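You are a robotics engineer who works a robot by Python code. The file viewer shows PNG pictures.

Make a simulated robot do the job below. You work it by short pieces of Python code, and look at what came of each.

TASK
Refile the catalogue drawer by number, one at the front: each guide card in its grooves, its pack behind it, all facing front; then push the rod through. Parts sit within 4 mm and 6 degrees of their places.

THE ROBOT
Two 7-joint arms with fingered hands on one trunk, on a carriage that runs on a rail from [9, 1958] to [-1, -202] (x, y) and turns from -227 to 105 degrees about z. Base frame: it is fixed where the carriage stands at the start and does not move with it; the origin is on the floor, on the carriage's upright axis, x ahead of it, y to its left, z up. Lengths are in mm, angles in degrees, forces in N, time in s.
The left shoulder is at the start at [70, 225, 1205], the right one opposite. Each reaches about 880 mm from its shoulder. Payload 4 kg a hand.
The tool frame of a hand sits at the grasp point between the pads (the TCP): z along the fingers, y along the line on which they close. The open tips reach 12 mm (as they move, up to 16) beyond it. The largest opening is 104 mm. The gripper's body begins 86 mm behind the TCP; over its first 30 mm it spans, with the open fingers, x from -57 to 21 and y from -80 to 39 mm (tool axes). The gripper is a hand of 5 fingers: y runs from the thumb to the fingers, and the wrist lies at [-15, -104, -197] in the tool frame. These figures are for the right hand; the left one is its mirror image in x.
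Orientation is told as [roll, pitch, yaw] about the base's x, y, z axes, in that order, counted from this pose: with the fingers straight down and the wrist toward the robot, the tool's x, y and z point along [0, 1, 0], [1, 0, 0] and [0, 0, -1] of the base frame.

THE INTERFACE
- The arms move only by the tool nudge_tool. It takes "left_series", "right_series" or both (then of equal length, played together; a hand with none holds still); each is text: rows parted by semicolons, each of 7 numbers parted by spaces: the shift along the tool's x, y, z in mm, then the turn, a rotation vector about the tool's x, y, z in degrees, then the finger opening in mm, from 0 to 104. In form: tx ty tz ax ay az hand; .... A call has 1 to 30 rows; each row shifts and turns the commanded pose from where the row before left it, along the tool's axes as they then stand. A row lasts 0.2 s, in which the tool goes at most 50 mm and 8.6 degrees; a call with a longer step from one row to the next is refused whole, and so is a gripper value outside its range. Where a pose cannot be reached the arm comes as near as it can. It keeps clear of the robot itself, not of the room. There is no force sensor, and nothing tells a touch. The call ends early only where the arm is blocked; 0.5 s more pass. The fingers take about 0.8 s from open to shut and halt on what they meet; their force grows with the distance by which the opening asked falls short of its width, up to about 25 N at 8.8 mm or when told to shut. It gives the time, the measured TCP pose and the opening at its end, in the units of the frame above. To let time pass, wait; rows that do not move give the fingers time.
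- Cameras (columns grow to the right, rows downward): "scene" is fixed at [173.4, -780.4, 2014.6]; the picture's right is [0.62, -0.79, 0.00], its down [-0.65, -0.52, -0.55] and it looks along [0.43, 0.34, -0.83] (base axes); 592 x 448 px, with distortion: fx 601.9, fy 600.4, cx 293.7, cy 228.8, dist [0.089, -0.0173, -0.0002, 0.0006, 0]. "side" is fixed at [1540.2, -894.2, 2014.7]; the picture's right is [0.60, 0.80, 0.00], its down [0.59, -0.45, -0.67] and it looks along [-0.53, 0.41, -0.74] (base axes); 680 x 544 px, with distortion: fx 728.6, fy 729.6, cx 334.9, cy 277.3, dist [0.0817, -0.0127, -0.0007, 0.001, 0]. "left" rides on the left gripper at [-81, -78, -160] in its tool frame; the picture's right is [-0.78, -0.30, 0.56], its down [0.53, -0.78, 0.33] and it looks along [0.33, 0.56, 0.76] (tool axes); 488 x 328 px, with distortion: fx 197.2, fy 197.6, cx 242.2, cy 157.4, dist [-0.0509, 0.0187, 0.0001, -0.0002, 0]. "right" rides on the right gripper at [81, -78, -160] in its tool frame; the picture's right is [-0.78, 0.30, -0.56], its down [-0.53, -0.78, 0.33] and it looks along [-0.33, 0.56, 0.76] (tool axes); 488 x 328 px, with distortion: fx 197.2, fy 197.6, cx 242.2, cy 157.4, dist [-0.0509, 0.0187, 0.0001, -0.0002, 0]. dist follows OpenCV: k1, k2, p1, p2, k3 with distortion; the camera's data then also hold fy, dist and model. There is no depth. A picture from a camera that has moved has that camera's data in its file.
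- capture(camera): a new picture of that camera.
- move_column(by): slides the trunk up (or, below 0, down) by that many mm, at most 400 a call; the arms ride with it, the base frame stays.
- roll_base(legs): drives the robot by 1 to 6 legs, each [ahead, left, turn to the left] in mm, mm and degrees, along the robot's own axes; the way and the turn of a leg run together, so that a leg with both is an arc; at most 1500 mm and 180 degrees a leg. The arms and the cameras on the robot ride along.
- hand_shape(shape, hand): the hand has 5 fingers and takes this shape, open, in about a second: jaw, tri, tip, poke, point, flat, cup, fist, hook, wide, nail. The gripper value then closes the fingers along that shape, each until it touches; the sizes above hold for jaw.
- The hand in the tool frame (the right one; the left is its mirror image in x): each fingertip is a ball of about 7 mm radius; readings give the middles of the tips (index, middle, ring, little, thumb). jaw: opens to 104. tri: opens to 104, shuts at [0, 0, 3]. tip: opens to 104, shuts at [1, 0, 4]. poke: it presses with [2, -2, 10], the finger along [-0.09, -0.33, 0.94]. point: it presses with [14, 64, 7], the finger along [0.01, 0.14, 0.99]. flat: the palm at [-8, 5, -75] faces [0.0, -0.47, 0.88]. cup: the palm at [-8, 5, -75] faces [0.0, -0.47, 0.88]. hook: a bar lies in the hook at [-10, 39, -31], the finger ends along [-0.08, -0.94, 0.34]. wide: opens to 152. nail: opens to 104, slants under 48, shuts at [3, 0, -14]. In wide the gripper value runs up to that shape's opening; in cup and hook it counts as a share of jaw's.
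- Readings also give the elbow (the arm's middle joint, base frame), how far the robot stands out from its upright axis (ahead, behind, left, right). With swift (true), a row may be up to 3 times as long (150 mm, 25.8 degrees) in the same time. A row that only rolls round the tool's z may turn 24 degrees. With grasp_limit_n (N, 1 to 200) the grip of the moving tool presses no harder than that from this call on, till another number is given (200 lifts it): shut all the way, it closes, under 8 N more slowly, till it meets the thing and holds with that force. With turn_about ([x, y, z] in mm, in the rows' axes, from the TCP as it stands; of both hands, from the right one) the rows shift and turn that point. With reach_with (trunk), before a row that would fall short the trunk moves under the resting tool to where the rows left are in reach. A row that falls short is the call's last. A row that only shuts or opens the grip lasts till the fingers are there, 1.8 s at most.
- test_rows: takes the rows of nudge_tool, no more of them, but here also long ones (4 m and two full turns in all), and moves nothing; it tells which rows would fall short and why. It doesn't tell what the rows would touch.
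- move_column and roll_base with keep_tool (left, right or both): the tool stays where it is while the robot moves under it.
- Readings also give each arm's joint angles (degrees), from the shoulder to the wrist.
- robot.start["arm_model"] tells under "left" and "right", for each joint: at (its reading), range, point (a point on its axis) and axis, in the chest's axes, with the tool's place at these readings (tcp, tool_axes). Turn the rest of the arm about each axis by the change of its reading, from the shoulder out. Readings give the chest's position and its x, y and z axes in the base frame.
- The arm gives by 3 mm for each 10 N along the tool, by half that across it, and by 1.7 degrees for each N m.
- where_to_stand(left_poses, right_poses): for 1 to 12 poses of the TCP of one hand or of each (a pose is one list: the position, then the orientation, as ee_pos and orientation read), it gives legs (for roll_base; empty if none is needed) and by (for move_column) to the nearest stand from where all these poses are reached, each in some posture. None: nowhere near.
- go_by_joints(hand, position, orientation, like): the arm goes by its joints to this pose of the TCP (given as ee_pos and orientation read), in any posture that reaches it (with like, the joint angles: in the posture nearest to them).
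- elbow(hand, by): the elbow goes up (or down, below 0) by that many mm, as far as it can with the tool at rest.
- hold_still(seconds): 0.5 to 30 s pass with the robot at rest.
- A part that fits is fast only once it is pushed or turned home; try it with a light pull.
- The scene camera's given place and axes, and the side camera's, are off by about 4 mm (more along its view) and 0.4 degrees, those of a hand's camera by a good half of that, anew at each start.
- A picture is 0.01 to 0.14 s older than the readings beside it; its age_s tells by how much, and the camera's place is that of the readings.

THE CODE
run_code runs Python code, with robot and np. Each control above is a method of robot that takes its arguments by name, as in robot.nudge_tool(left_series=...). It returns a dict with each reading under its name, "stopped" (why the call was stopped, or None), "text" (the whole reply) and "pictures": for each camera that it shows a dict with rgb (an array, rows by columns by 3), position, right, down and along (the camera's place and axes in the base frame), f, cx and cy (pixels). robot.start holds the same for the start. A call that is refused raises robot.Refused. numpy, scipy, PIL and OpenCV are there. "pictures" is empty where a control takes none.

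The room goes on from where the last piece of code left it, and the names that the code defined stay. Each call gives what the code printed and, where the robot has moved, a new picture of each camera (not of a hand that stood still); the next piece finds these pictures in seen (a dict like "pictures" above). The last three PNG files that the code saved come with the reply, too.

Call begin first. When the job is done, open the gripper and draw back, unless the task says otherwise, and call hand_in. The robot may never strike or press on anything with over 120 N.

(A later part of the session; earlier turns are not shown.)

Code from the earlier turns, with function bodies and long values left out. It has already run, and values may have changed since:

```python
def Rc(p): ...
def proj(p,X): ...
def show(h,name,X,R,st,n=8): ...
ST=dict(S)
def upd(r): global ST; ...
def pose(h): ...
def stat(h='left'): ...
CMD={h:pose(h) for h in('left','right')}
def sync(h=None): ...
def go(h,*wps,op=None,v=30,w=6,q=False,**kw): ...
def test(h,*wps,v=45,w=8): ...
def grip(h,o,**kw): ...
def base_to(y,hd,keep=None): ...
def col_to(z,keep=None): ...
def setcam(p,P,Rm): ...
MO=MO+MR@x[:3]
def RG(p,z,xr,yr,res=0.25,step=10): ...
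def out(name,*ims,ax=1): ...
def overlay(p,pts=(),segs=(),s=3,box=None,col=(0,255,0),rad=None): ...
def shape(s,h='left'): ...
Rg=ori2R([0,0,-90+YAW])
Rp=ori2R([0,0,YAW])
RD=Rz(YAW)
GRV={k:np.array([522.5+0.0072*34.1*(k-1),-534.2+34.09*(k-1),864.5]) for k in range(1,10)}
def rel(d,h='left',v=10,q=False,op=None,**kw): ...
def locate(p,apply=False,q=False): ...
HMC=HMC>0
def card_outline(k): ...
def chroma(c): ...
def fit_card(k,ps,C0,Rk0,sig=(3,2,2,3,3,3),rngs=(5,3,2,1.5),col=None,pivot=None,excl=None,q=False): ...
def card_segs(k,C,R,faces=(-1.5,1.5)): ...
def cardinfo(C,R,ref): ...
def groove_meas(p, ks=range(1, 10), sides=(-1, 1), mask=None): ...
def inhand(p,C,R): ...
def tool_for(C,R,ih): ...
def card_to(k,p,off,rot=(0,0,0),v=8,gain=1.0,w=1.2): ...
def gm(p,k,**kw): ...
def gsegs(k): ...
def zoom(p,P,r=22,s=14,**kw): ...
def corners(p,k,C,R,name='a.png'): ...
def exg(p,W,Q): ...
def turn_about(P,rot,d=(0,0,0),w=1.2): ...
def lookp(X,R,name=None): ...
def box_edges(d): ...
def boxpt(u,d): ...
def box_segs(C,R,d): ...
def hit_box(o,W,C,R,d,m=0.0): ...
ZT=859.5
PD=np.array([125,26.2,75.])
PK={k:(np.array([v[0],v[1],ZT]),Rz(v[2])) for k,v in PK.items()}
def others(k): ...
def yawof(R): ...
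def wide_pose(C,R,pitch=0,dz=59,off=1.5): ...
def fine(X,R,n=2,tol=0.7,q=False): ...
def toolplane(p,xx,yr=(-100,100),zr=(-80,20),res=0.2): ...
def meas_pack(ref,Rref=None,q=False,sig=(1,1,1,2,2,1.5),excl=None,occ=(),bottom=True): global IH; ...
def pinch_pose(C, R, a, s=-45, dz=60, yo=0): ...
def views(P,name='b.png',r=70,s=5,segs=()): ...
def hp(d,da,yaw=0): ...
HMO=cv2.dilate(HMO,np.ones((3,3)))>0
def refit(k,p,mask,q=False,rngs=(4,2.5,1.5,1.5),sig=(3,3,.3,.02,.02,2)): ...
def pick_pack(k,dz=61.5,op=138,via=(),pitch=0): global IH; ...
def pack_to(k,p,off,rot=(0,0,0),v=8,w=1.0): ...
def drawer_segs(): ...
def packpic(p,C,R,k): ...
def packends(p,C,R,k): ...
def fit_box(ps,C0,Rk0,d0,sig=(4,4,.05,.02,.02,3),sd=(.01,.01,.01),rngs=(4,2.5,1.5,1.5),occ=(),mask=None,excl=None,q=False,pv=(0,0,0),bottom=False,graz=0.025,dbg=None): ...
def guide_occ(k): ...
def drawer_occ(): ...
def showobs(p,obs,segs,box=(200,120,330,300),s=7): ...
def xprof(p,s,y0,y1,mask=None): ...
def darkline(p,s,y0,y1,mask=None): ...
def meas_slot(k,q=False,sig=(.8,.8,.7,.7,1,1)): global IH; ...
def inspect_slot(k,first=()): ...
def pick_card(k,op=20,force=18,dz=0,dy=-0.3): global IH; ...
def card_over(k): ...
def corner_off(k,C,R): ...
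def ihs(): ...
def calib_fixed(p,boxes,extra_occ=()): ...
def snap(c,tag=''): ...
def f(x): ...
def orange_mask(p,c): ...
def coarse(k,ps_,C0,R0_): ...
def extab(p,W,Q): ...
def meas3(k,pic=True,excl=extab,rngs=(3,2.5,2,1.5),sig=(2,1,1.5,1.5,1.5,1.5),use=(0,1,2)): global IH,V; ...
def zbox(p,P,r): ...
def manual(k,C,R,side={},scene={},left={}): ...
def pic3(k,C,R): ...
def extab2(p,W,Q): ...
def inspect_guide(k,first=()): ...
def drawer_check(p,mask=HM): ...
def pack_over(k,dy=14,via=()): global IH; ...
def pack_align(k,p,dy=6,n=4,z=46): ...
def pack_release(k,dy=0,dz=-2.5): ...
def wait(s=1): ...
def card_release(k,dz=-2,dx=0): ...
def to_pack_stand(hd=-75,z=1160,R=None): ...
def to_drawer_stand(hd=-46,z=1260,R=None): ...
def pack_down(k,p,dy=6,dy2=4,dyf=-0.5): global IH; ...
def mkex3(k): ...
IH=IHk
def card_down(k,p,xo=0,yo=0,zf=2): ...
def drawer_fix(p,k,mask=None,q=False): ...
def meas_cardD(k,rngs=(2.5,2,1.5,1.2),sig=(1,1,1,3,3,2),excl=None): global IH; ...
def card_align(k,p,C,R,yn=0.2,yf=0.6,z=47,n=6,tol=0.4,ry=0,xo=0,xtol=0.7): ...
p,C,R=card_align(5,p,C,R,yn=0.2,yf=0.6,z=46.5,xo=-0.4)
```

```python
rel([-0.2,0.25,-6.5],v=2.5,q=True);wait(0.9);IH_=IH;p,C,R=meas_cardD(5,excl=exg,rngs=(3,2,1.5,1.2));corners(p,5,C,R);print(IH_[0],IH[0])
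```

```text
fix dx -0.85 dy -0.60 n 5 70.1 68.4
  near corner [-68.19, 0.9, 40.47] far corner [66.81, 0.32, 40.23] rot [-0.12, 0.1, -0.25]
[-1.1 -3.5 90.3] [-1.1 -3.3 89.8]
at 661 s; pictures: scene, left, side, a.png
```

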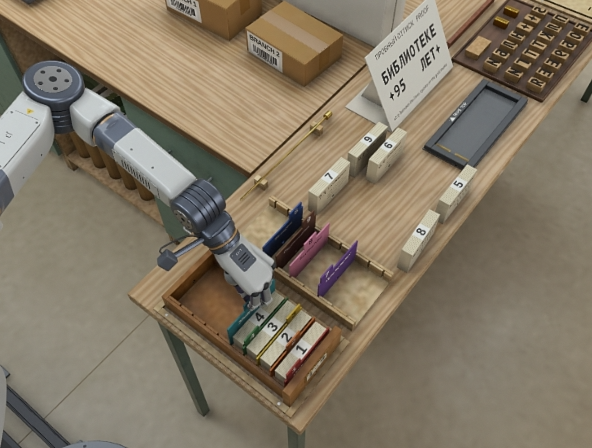

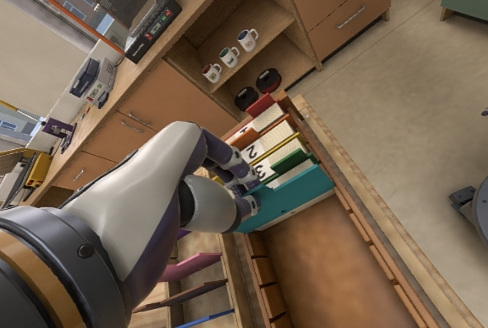

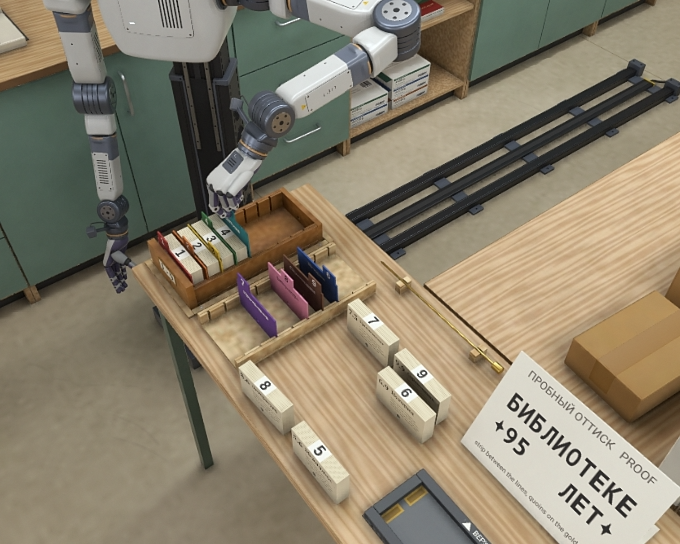

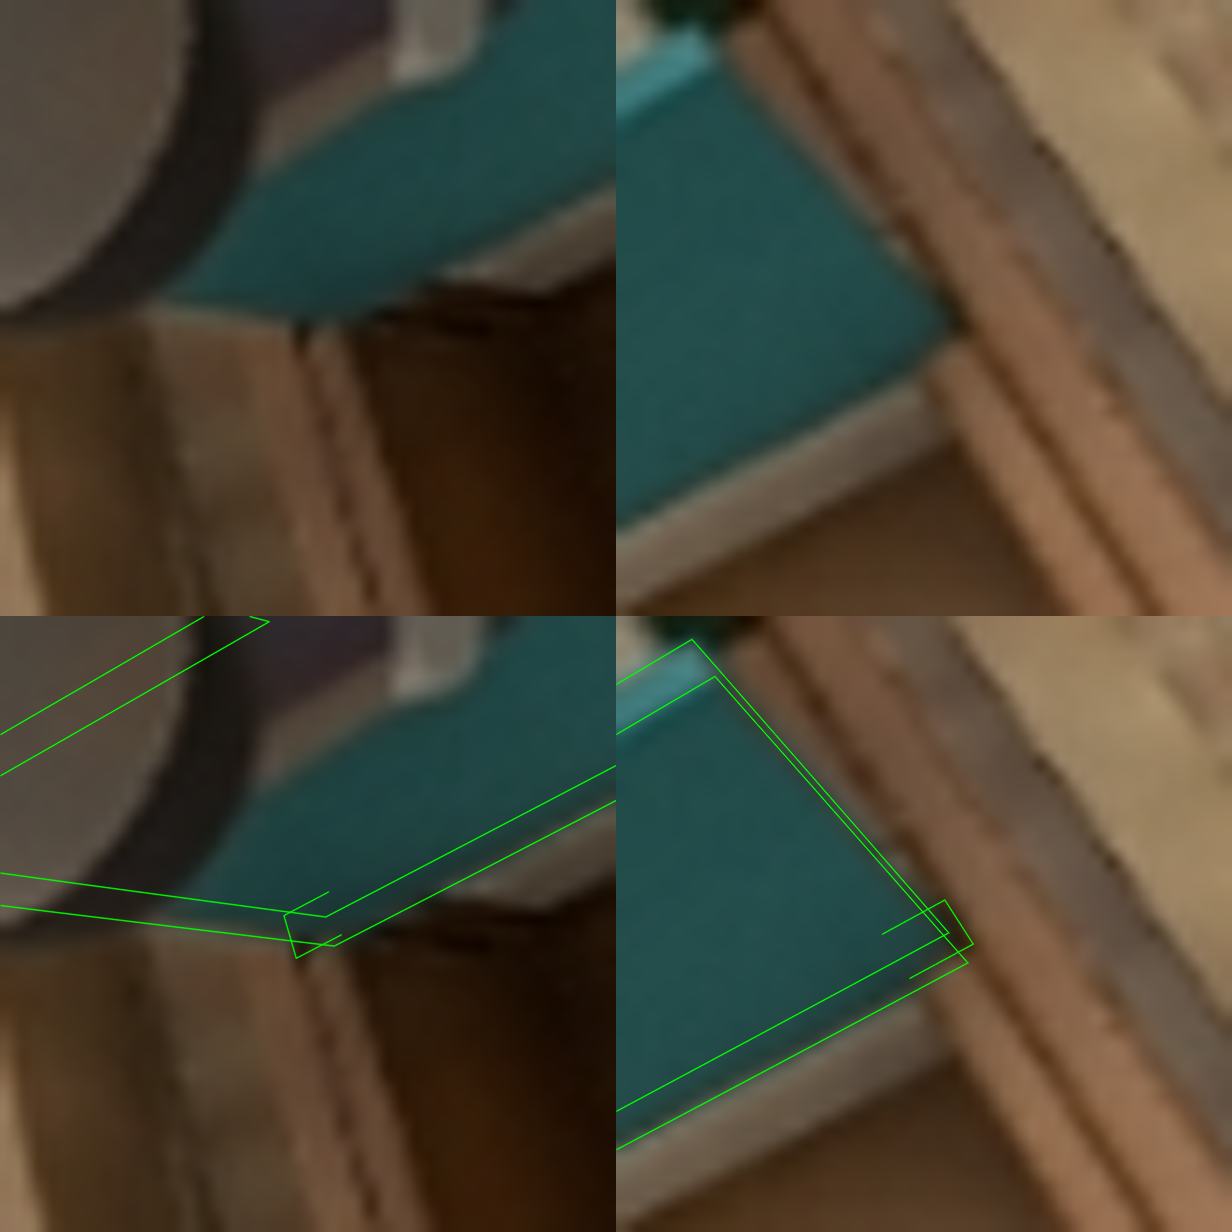

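```python
def card_down(k,p,xo=0,yo=0.3,zf=2):
    card_to(k,p,[xo,yo,18],v=4,w=0.8);p,C,R=meas_cardD(k,excl=exg,rngs=(3,2,1.5,1.2));e=corner_off(k,C,R)
    if e[:,2].max()>23: raise RuntimeError('stuck')
    print(IH[0]);card_to(k,p,[xo,yo,zf],v=4,w=0.8);p,C,R=meas_cardD(k,excl=exg,rngs=(3,2,1.5,1.2));print(IH[0],ST['left_fingertips'])
    out('a.png',overlay(p,segs=card_segs(k,C,R),s=5,box=(150,100,400,300)));return p,C,R
p,C,R=card_down(5,p,xo=-0.4,zf=2.5)
```

```text
fix dx -0.80 dy -0.45 n 5 70.1 68.5
  near corner [-67.81, 0.75, 17.83] far corner [67.19, 1.08, 17.99] rot [0.93, -0.07, 0.14]
[-0.8 -4.9 90. ]
   fix dx -1.20 dy -0.85 n 5 70.4 68.0
  near corner [-68.07, 1.08, 3.82] far corner [66.92, 0.47, 2.06] rot [0.87, 0.75, -0.26]
[-1.3 -4.7 89. ] [[-8.9, 5.8, 4.2], [9.5, 5.9, 4.2], [25.2, -3.5, -65.5], [37.0, -5.3, -69.0], [0.2, -7.4, 3.0]]
at 665 s; pictures: scene, left, side, a.png
```

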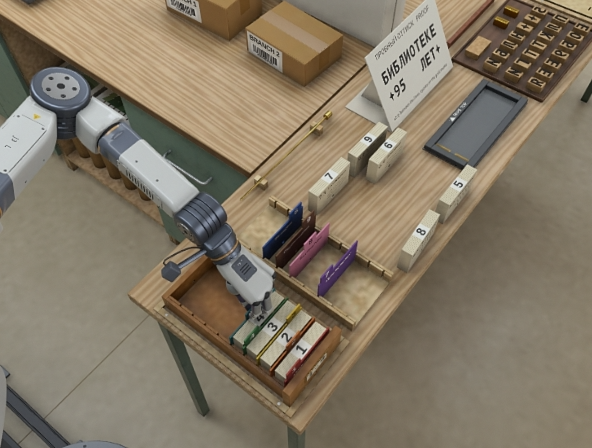

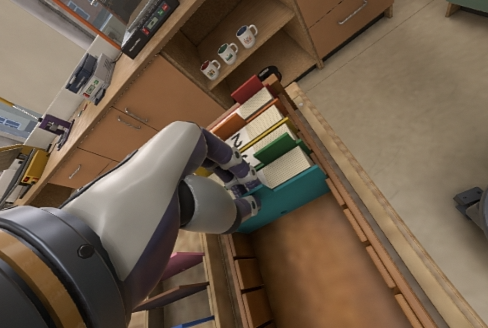

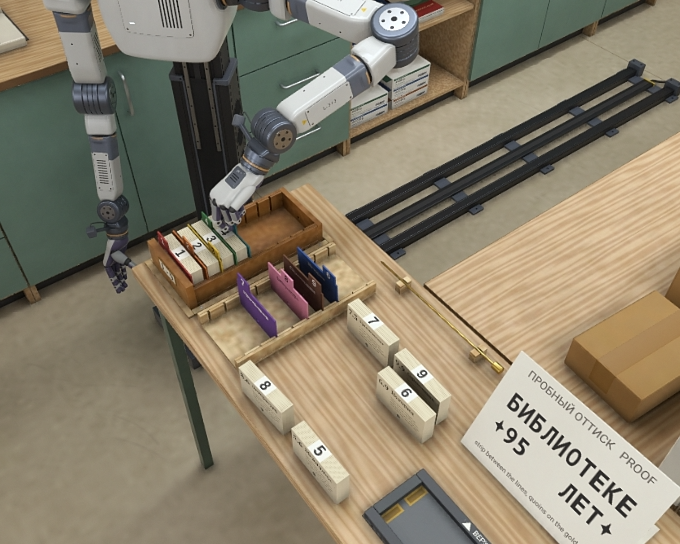

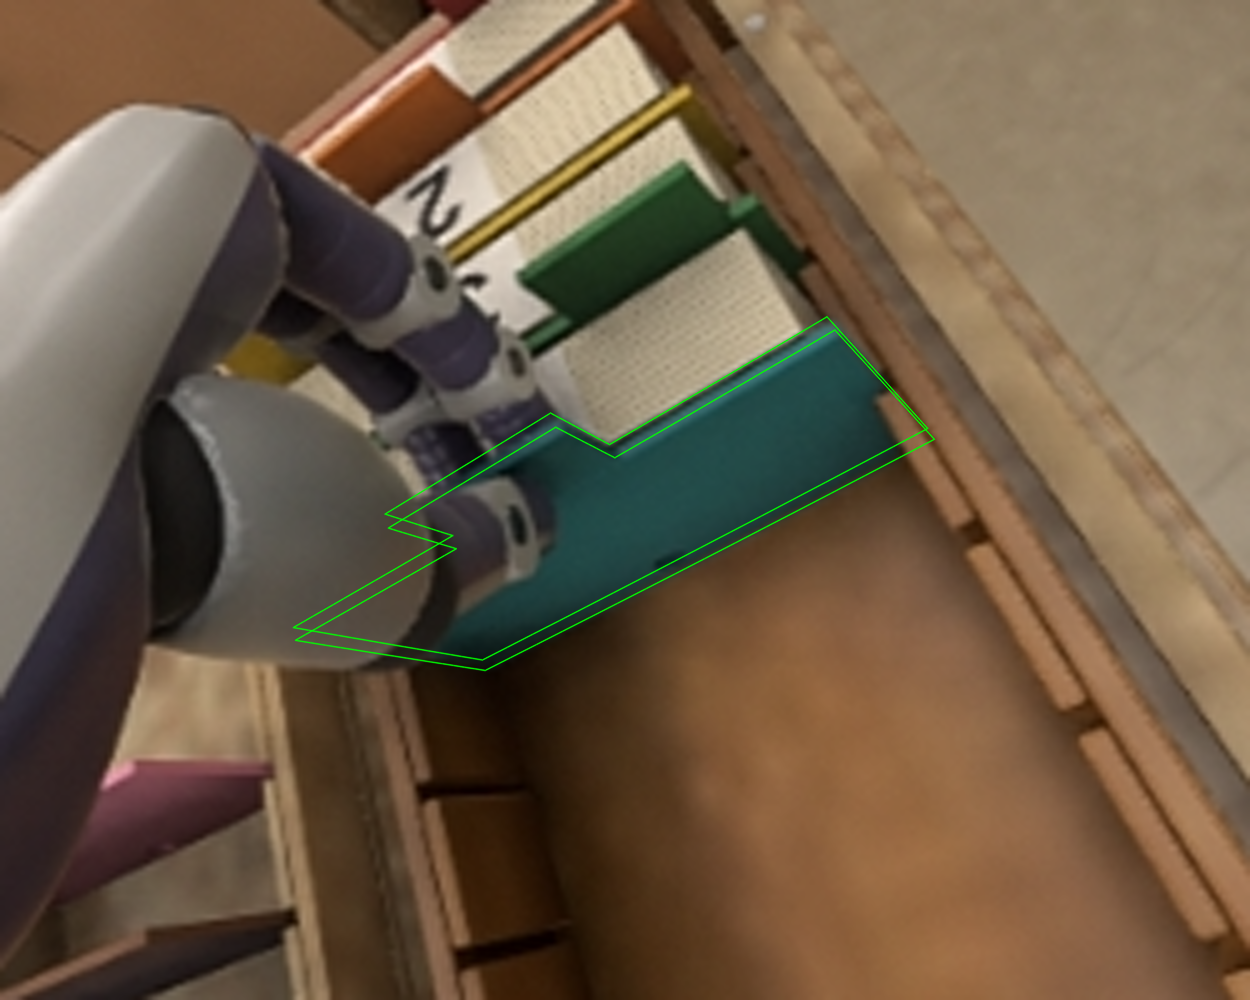

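```python
p=card_release(5,-1.8,-0.2);drawer_check(p)
```

```text
opening 16.3
opening 19.5
  loc n=208 near=45 TCP [592.68, -349.32, 1018.1] reading [592.5, -349.8, 1018.7] drot [0.09, -0.0, 0.14] sig [0.14, 0.14, 0.25, 0.01, 0.01, 0.01]
centre [ 523.5 -398.1  864.5]
dark [[70.5, 70.0, 69.9], [69.4, 69.1, 69.1]]
{(-1, 6): -0.65, (-1, 7): -0.5, (-1, 8): -0.35, (-1, 9): -0.05, (1, 6): -0.7, (1, 7): -0.6, (1, 8): -0.4, (1, 9): -0.2}
at 673 s; pictures: scene, left, side, a.png
```

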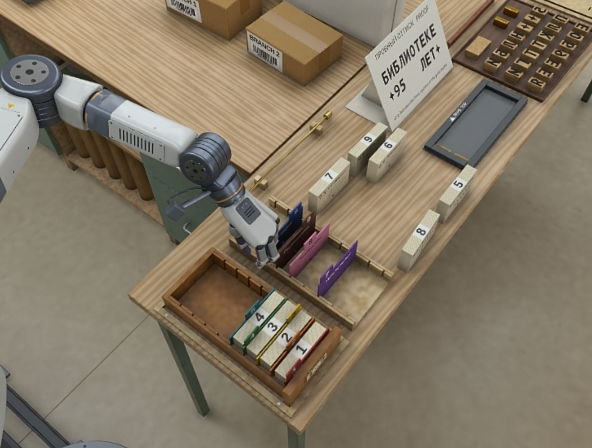

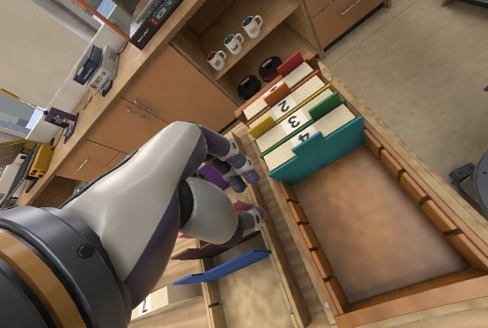

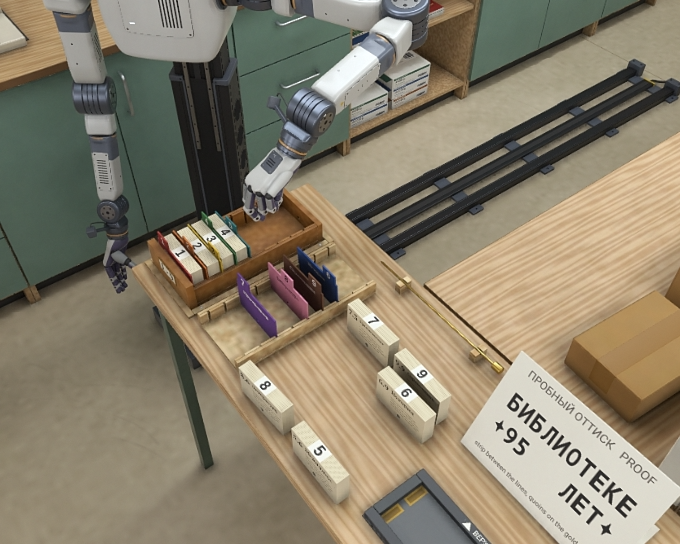

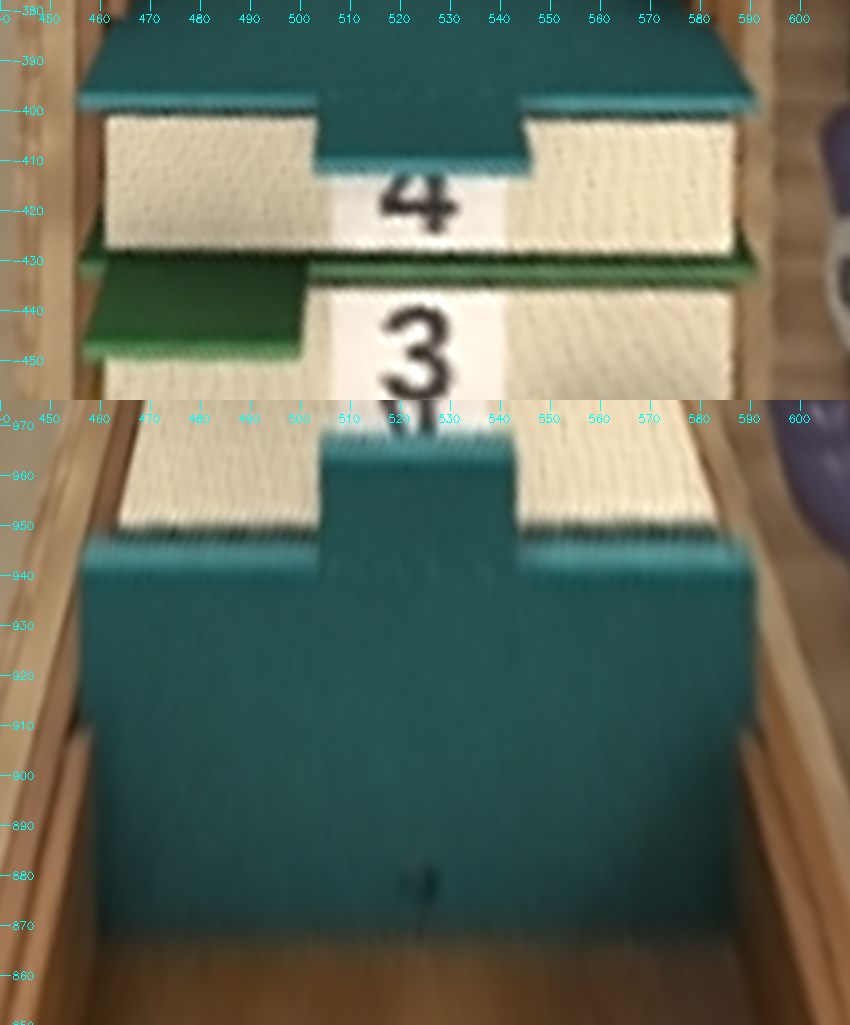

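```python
to_pack_stand(-80)
X,R=wide_pose(*PK[8],dz=61.5)
r=test('left',(np.r_[X[:2],1045],R),(X,R))
if 'every row' in r['text']:
    p,C,R=pick_pack(8,via=[(np.r_[X[:2],1045],R)])
```

```text
[]
left t=681 [ 789.2 -393.2 1053. ] [0.1 0.2 0. ] open 20.0 q [ 98. 108. -97.  95.  53. -78.  71.] elb [ 546.  -90. 1247.] base [0.2, -199.9, -79.8] chest z 1260.8
left t=683 [ 789.5 -392.3 1055.6] [0.  0.2 0. ] open 20.0 q [103. 105. -83.  92.  54. -93.  61.] elb [ 554. -106. 1150.] base [0.2, -199.9, -79.8] chest z 1160.8
every row is in reach
left fingertips at the last pose, as now bent (base frame): [[907.0, -569.0, 915.0], [906.0, -551.0, 915.0], [881.0, -537.0, 974.0], [879.0, -526.0, 981.0], [871.0, -562.0, 916.0]]
wide 146.7 [[-5.6, 80.0, -11.6], [11.9, 80.3, -12.1], [27.8, 73.8, -10.1], [47.2, 68.4, -28.3], [2.8, -82.3, -14.1]]
opening 140.6
  approach err [-1.8 -2.1  0.4] [-0.   0.1  0.4]
  approach err [-0.2 -1.   1.7] [-0.3  0.  -0. ]
  approach err [-0.   0.8 -1.5] [ 0.2 -0.3 -0.2]
opening 126.0
  loc n=34 near=1 TCP [891.83, -560.2, 936.26] reading [892.5, -559.3, 936.4] drot [0.02, 0.01, 0.04] sig [0.52, 0.58, 0.62, 0.04, 0.06, 0.05]
  box [ 892.5 -560.   873.9] rot [-0.61, 0.32, 3.94] sd [0.09, 0.17, 0.38, 0.09, 0.12, 0.07] n [108] med [0.08]
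  pack off [1.54, -1.58, 14.4] rot [-0.6, 0.34, 0.83] IH [-0.3  1.1 62.4] open 122.0
[[-6.1, 68.6, -4.3], [10.4, 68.4, -1.8], [27.6, 62.9, -2.2], [43.1, 60.5, -21.6], [-1.2, -68.7, -2.9]]
left t=697 [ 892.5 -559.3  936.4] [0.4 0.4 3.6] open 122.0 q [ 84.  66. -84.  34.  58. -67.  58.] elb [ 556. -330. 1147.] base [0.2, -199.9, -79.8] chest z 1160.7
at 697 s; pictures: scene, right, left, side, a.png
```

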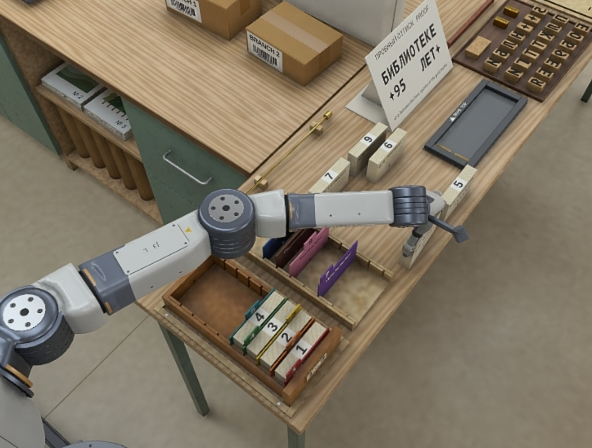

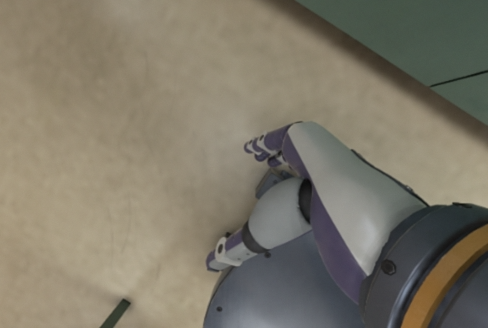

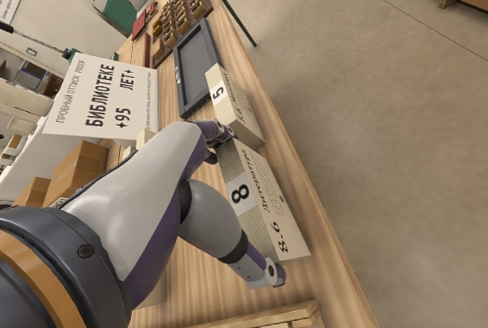

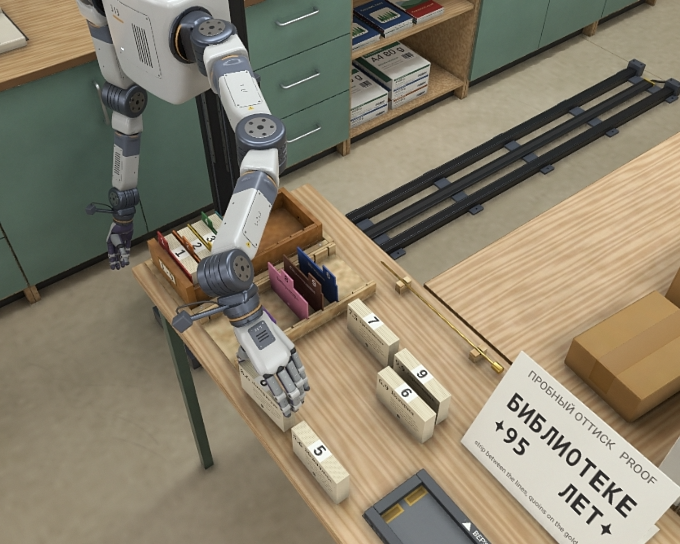

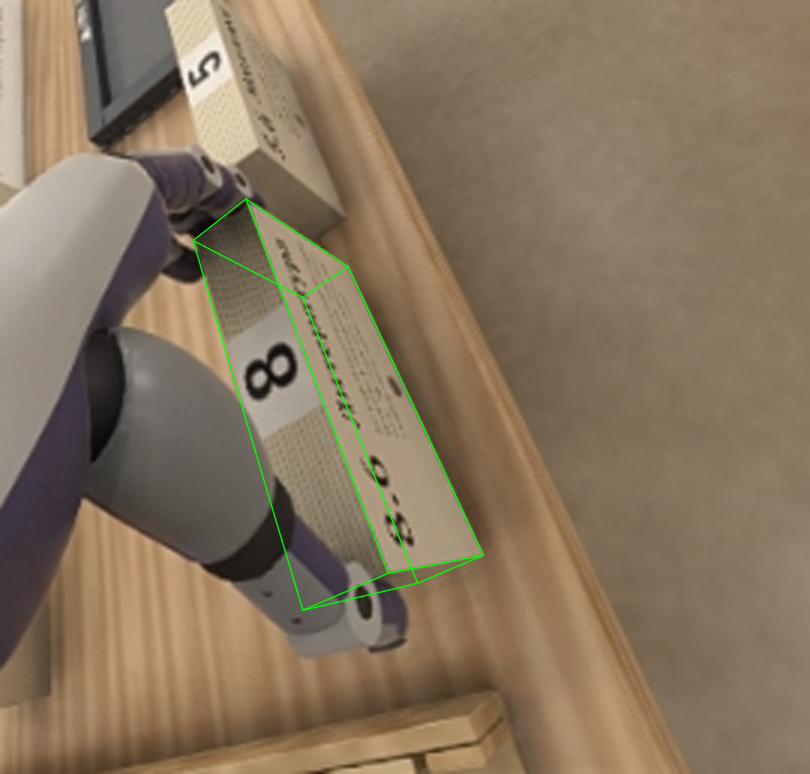

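```python
CS=np.array([656,-174,ZT]);Xt,Rt=tool_for(CS+[0,0,14],np.eye(3),IH);sync('left');X,R_=pose('left')
wps=[(np.r_[X[:2],1050],R_,15),([780,-400,1050],Rp),(np.r_[Xt[:2],1045],Rt),(Xt,Rt,12)]
r=test('left',*wps)
if 'every row' in r['text']:
    go('left',*wps,v=22);wait(1);p,C,R=meas_pack(CS,np.eye(3));out('a.png',overlay(p,segs=box_segs(C,R,PD),s=3,box=(150,70,420,328)))
```

```text
every row is in reach
left fingertips at the last pose, as now bent (base frame): [[724.0, -181.0, 938.0], [724.0, -164.0, 935.0], [719.0, -148.0, 936.0], [717.0, -133.0, 955.0], [587.0, -175.0, 936.0]]
left t=705 [ 655.3 -172.7  996.7] [ 1.   0.  -0.4] open 122.0 q [ 146.  147.  -84.  128.   37. -115.   25.] elb [407. -41. 934.] base [0.2, -199.9, -79.8] chest z 1161.1
   err [ 0.4  2.1 60.8] [-0.  -0.1 -0.1]
  loc n=129 near=25 TCP [656.81, -173.27, 995.92] reading [655.5, -173.1, 996.8] drot [0.03, -0.01, -0.01] sig [0.18, 0.19, 0.35, 0.03, 0.04, 0.01]
  box [ 656.8 -171.2  933.1] rot [1.01, 0.66, -0.31] sd [0.09, 0.13, 0.28, 0.09, 0.11, 0.07] n [105] med [0.15]
  pack off [0.78, 2.79, 73.55] rot [1.01, 0.66, -0.31] IH [ 0.9 -0.  62.9] open 122.0
at 706 s; pictures: scene, left, side, a.png
```

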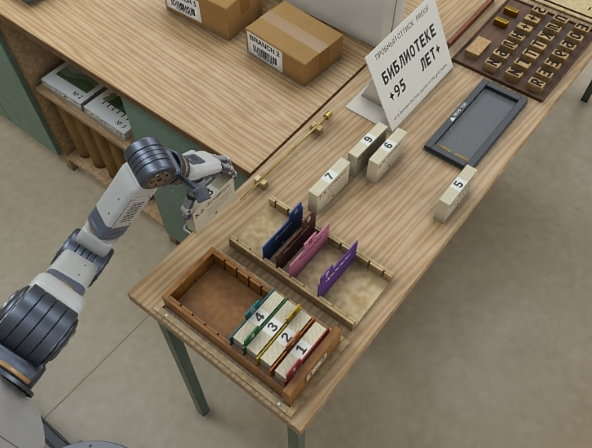

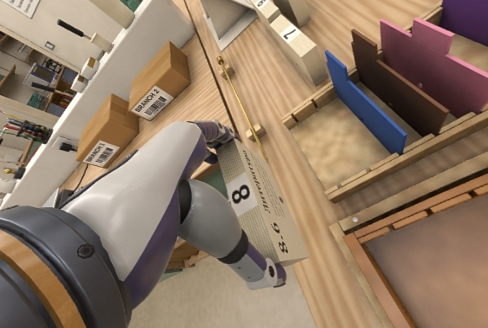

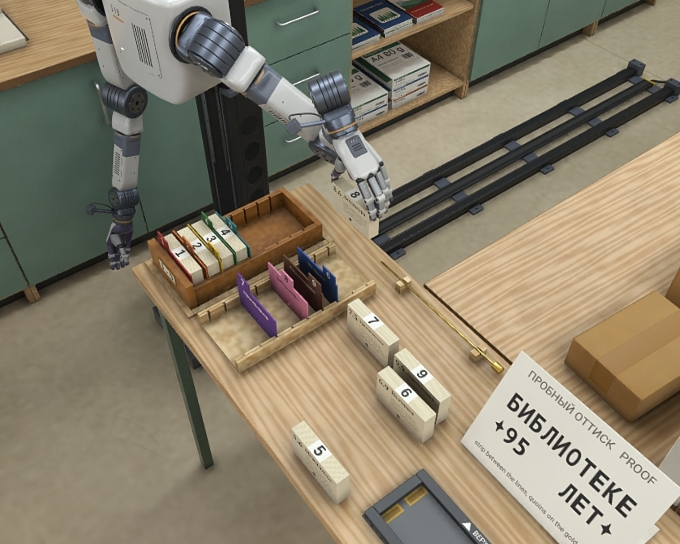

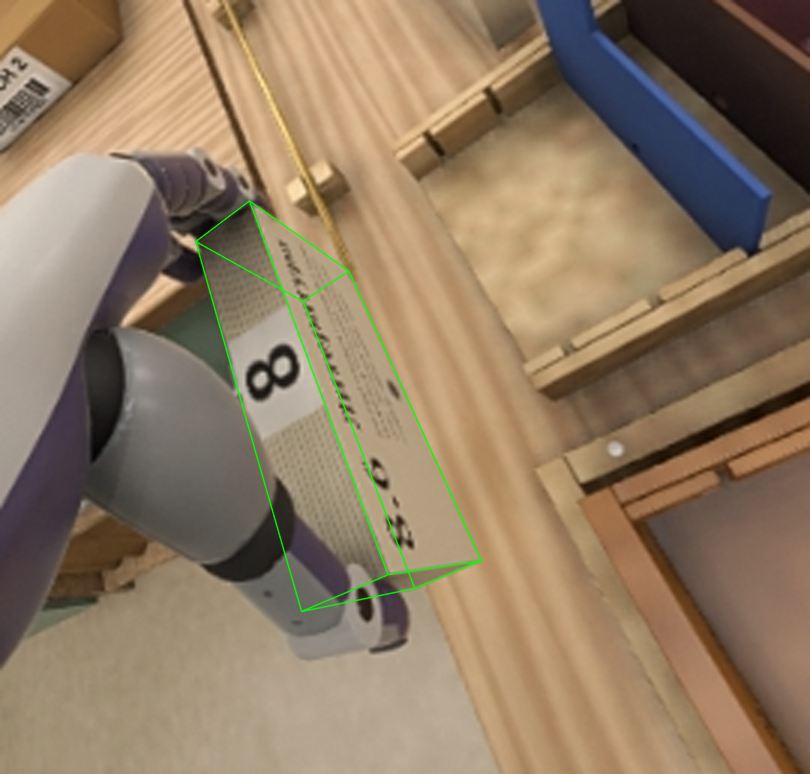

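```python
col_to(1260,keep='left')
base_to(-200,-60,keep='left')
r=upd(robot.elbow(hand='left',by=200));sync();stat()
```

```text
left t=706 [ 655.8 -174.7  998.4] [ 1.   0.  -0.4] open 122.0 q [ 146.  147.  -84.  128.   37. -115.   25.] elb [406. -42. 936.] base [0.2, -199.9, -79.8] chest z 1162.3
[]
left t=710 [ 656.6 -176.   999.3] [ 1.2  0.  -0.3] open 122.0 q [ 156.  127. -121.  128.   40. -112.   46.] elb [444.  50. 984.] base [0.4, -200.0, -60.2] chest z 1162.2
left t=712 [ 656.4 -176.1  999.6] [ 1.   0.  -0.2] open 120.6 q [ 83. 119. -79. 128.  60. -80.  72.] elb [ 426.  129. 1182.] base [0.4, -200.0, -60.2] chest z 1162.4
at 712 s; pictures: scene, right, side
```

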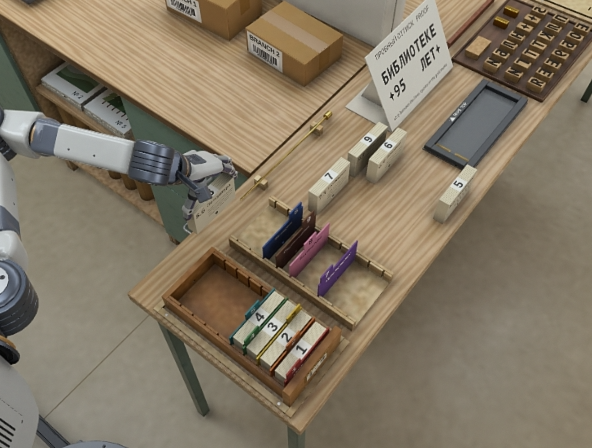

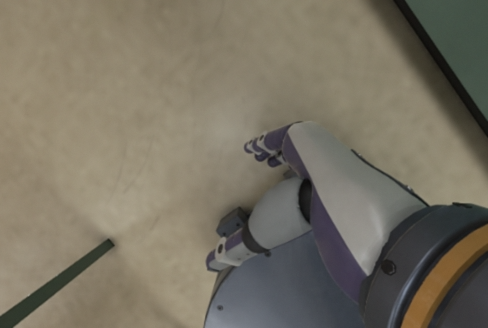

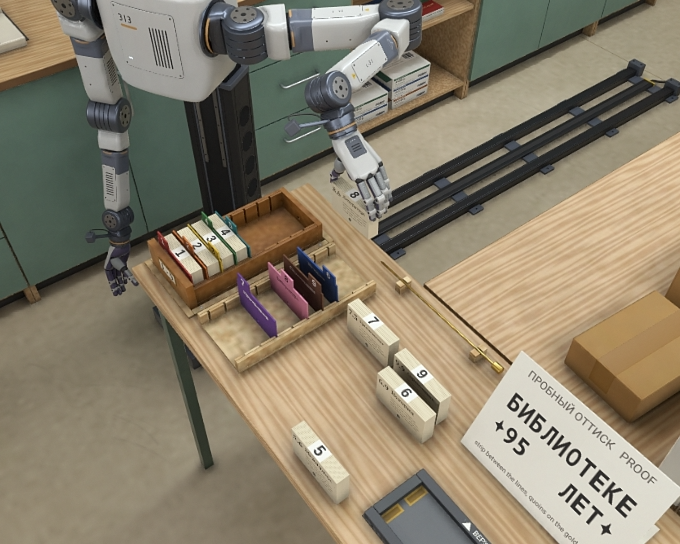

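```python
def put_on_table(k,CS,Rk=np.eye(3)):
    sync('left');Xt,Rt=tool_for(CS+[0,0,12],Rk,IH);r=go('left',(Xt,Rt),v=10,q=True);wait(0.9)
    p,C,R=meas_pack(CS,Rk,q=True)
    if np.linalg.norm(C-CS-[0,0,12])>6: stat();raise RuntimeError('off')
    Xt,Rt=tool_for(CS+[0,0,-1.0],Rk,IH);CMD['left']=(p['X'],p['R']);go('left',(Xt,Rt),v=3,q=True);wait(0.7)
    grip('left',126);wait(0.5);grip('left',138);wait(0.5);rel([0,0,10],v=4,q=True);rel([0,0,30],v=10,q=True);wait(0.9)
    PK[k]=(CS.astype(float),Rk);p=snap('left');locate(p,True,q=True);C,R=refit(k,p,HMO);print(PK[k][0],yawof(PK[k][1]))
    out('a.png',overlay(p,segs=box_segs(*PK[k],PD),s=3,box=(150,70,420,328)))
    X,R_=pose('left');go('left',(np.r_[X[:2],1040],R_),v=20)
put_on_table(8,CS)
```

```text
pack off [-1.24, -0.03, 9.91] rot [0.23, -0.34, -0.45] IH [ 1.3 -0.  64.1] open 120.3
opening 127.4
opening 137.8
  box [ 657.7 -174.   859.3] rot [0.0, 0.01, 0.4] sd [0.06, 0.08, 0.16, 0.02, 0.02, 0.07] n [125] med [0.12]
[ 657.7 -174.   859.5] 0.3959161701583587
left t=724 [ 654.3 -174.9 1041.2] [-0.2 -0.3  0.2] open 137.7 q [ 83. 119. -70. 127.  66. -85.  69.] elb [ 423.  132. 1185.] base [0.4, -200.0, -60.2] chest z 1162.4
   err [-1.4  0.5  1.2] [-0.1 -0.  -0. ]
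at 724 s; pictures: scene, left, side, a.png
```

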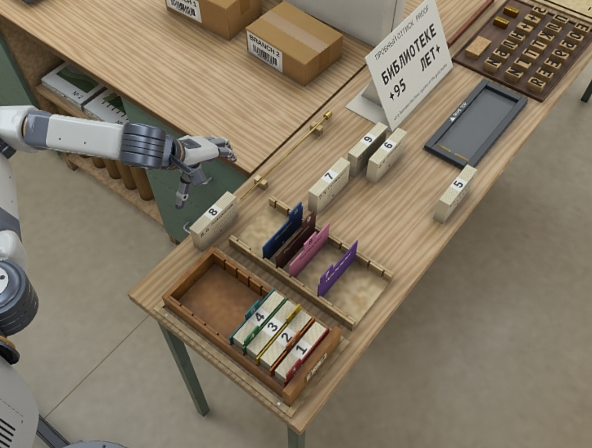

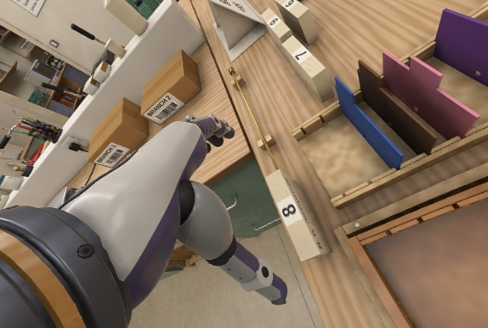

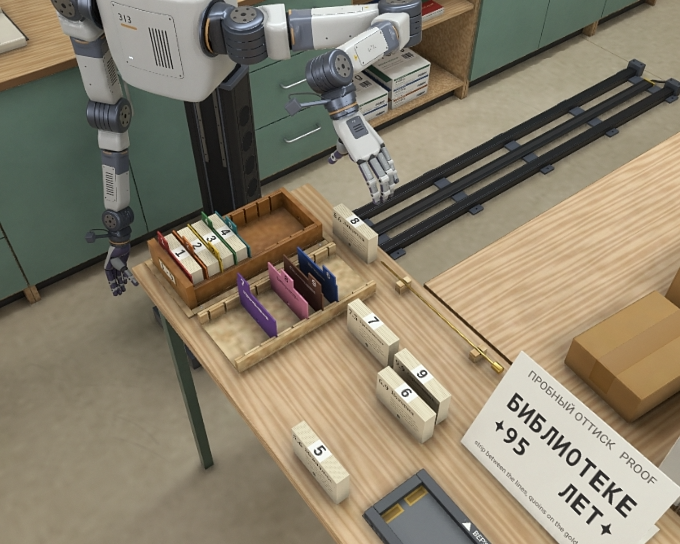

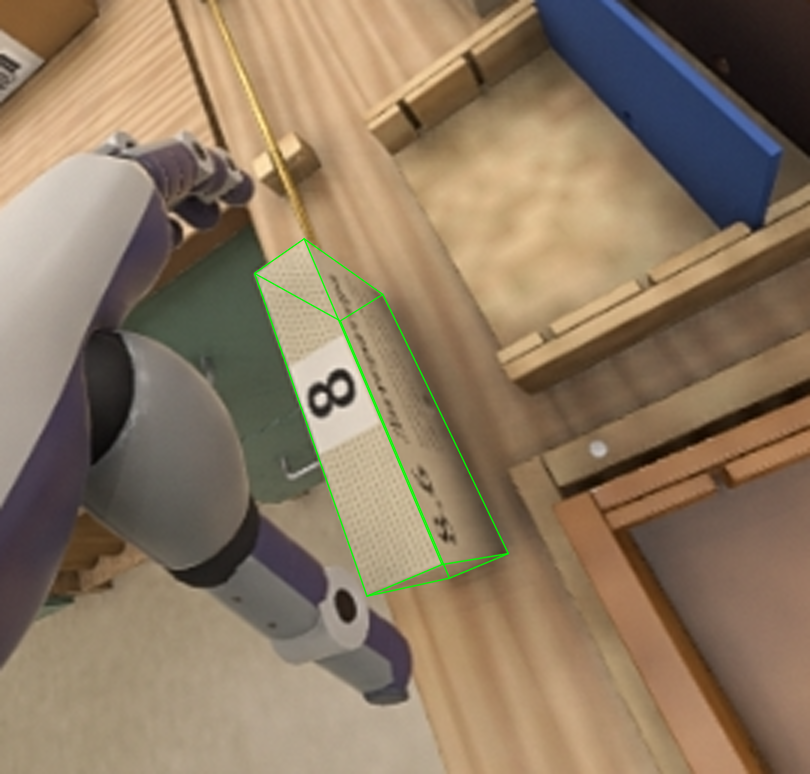

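```python
for a,yo,s in [(48,15,-48),(52,15,-48),(55,15,-48),(52,8,-48),(56,8,-48),(52,15,-50),(58,0,-48)]:
    X,R=pinch_pose(*PK[5],a,s=s,dz=64,yo=yo);W=X+R@np.array([15,-104,-197]);cam=X+R@MO
    d=W[:2]-[0,-201];print(a,yo,s,'wrist',W.round(0),'r-236',round(np.hypot(*d)-236,1),'hd',round(np.degrees(np.arctan2(d[1],d[0]))-72.7,1),'cam',cam.round(0))
    show('left','',X,R,(-201,-91,1110),n=4)
```

```text
48 15 -48 wrist [ 842. -494. 1066.] r-236 655.6 hd -91.9 cam [ 818. -532.  971.]
left  (-201, -91, 1110) margin 18 [ 76.  62.  86.  20. -43. -37. -97.] elbow [ 530. -421. 1077.]
52 15 -48 wrist [ 833. -497. 1057.] r-236 647.7 hd -92.3 cam [ 815. -533.  959.]
left  (-201, -91, 1110) margin 26 [ 64.  58.  73.  28. -22. -39. -97.] elbow [ 519. -431. 1043.]
55 15 -48 wrist [ 826. -499. 1049.] r-236 642.1 hd -92.5 cam [ 813. -533.  950.]
left  (-201, -91, 1110) margin 30 [ 49.  58.  58.  32.  -3. -39. -87.] elbow [ 519. -412. 1011.]
52 8 -48 wrist [ 841. -477. 1057.] r-236 649.5 hd -90.9 cam [ 819. -511.  959.]
left  (-201, -91, 1110) margin 24 [  66.   60.   78.   26.  -17.  -43. -110.] elbow [ 525. -421. 1051.]
56 8 -48 wrist [ 833. -478. 1046.] r-236 641.5 hd -91.1 cam [ 817. -511.  947.]
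left  (-201, -91, 1110) margin 31 [ 41.  61.  55.  33.  16. -41. -96.] elbow [ 527. -388. 1005.]
52 15 -50 wrist [ 831. -497. 1057.] r-236 645.8 hd -92.3 cam [ 813. -533.  959.]
left  (-201, -91, 1110) margin 28 [ 94.  58. 115.  30. 109.  27.  61.] elbow [ 519. -444. 1114.]
58 0 -48 wrist [ 841. -456. 1041.] r-236 643.0 hd -89.5 cam [ 825. -486.  941.]
left  (-201, -91, 1110) margin 29 [  38.   63.   57.   31.   29.  -44. -110.] elbow [ 532. -375. 1007.]
at 724 s; pictures: none, as the robot has not moved
```

```python
shape('tri');grip('left',44)
X5,R5=pinch_pose(*PK[5],50,s=-49,dz=64,yo=15);_,R5a=pinch_pose(*PK[5],35,s=-49,dz=64,yo=15)
sync('left');wps=[([780,-330,1050],Rp),([900,-500,1030],R5a)]
r=test('left',*wps)
if 'every row' in r['text']:
    go('left',*wps,v=22,w=7);base_to(-201,-91.5,keep='left');col_to(1110,keep='left')
    test('left',(X5+[-25,0,45],R5),(X5,R5))
```

```text
tri 101.3 [[-9.5, 59.5, 2.8], [8.9, 60.3, 3.4], [25.6, -6.7, -52.1], [37.1, -8.7, -55.1], [-1.3, -60.1, 1.2]]
opening 43.6
every row is in reach
left fingertips at the last pose, as now bent (base frame): [[903.0, -529.0, 1022.0], [918.0, -525.0, 1033.0], [888.0, -496.0, 1090.0], [893.0, -493.0, 1103.0], [894.0, -470.0, 1028.0]]
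left t=731 [ 900.1 -498.6 1030.9] [ 34.9  -0.1 -74.6] open 44.0 q [ 84.  57. -70.  51.  64. -53. -30.] elb [ 568. -185. 1150.] base [0.4, -200.0, -60.2] chest z 1162.5
   err [0.1 1.4 0.9] [-0.1  0.1  0.1]
[]
left t=736 [ 902.  -497.4 1031.5] [ 35.1  -0.4 -74.3] open 44.0 q [ 78. 109. -78.  67.  80. -44. -32.] elb [ 552. -195. 1187.] base [-3.6, -199.4, -91.4] chest z 1162.3
left t=738 [ 901.9 -497.3 1031.8] [ 35.1  -0.4 -74.3] open 44.0 q [ 77. 108. -67.  65.  78. -53. -35.] elb [ 551. -200. 1138.] base [-3.6, -199.5, -91.4] chest z 1109.6
every row is in reach
left fingertips at the last pose, as now bent (base frame): [[1004.0, -587.0, 913.0], [1015.0, -584.0, 927.0], [972.0, -559.0, 977.0], [975.0, -557.0, 990.0], [993.0, -529.0, 921.0]]
at 738 s; pictures: scene, right, left, side
```

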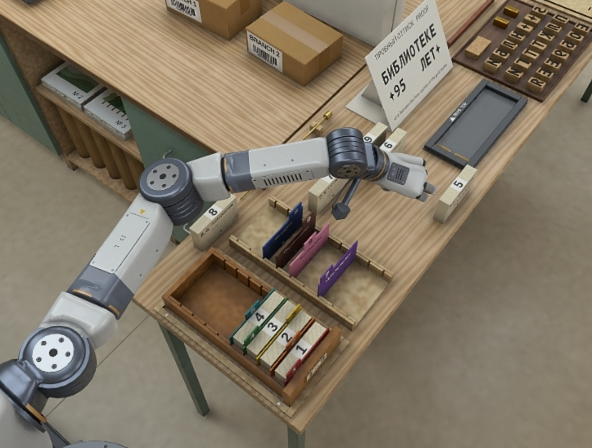

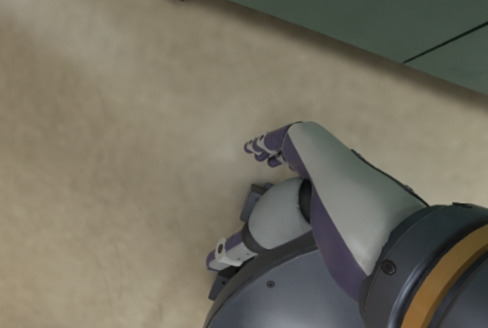

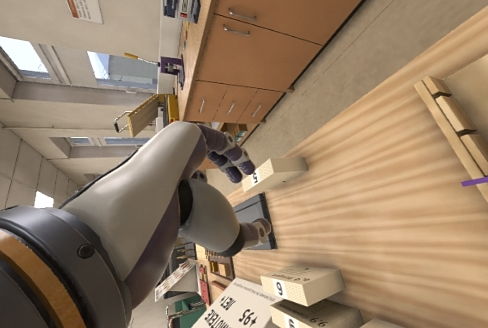

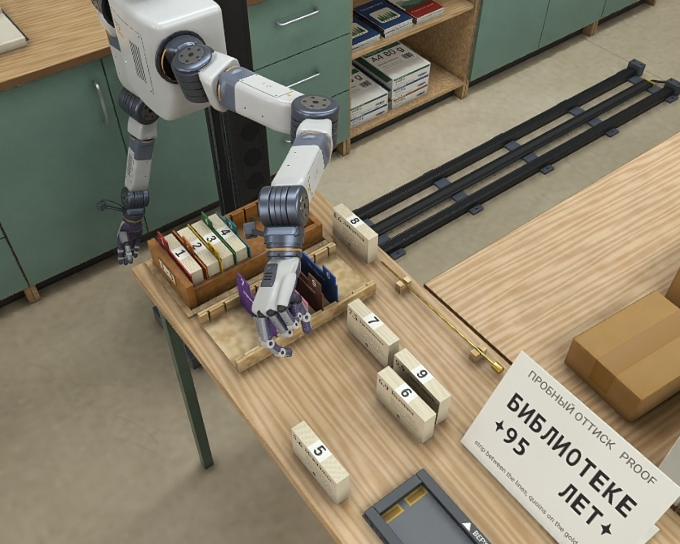

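```python
sync('left');r=go('left',(X5+[-40,0,45],R5,15),(X5+[-12,0,22],R5,8),w=5);wait(1)
p=snap('left');locate(p,True)
out('a.png',overlay(p,segs=box_segs(*PK[5],PD),s=4,box=(170,100,400,300)));views(PK[5][0]+[-40,0,70],r=50,s=7,segs=box_segs(*PK[5],PD))
```

```text
left t=741 [ 986.  -557.4  944.4] [ 50.1  -0.2 -74.7] open 44.0 q [ 70.  89. -77.  36.  78. -28. -42.] elb [ 562. -310. 1104.] base [-3.6, -199.4, -91.4] chest z 1110.1
   err [-1.9  1.5 -1.1] [-0.2 -0.1  0. ]
  loc n=32 near=0 TCP [986.7, -559.26, 944.56] reading [985.9, -557.7, 944.0] drot [-0.01, -0.05, -0.12] sig [0.81, 0.52, 0.67, 0.04, 0.06, 0.04]
at 742 s; pictures: scene, left, side, a.png, b.png
```

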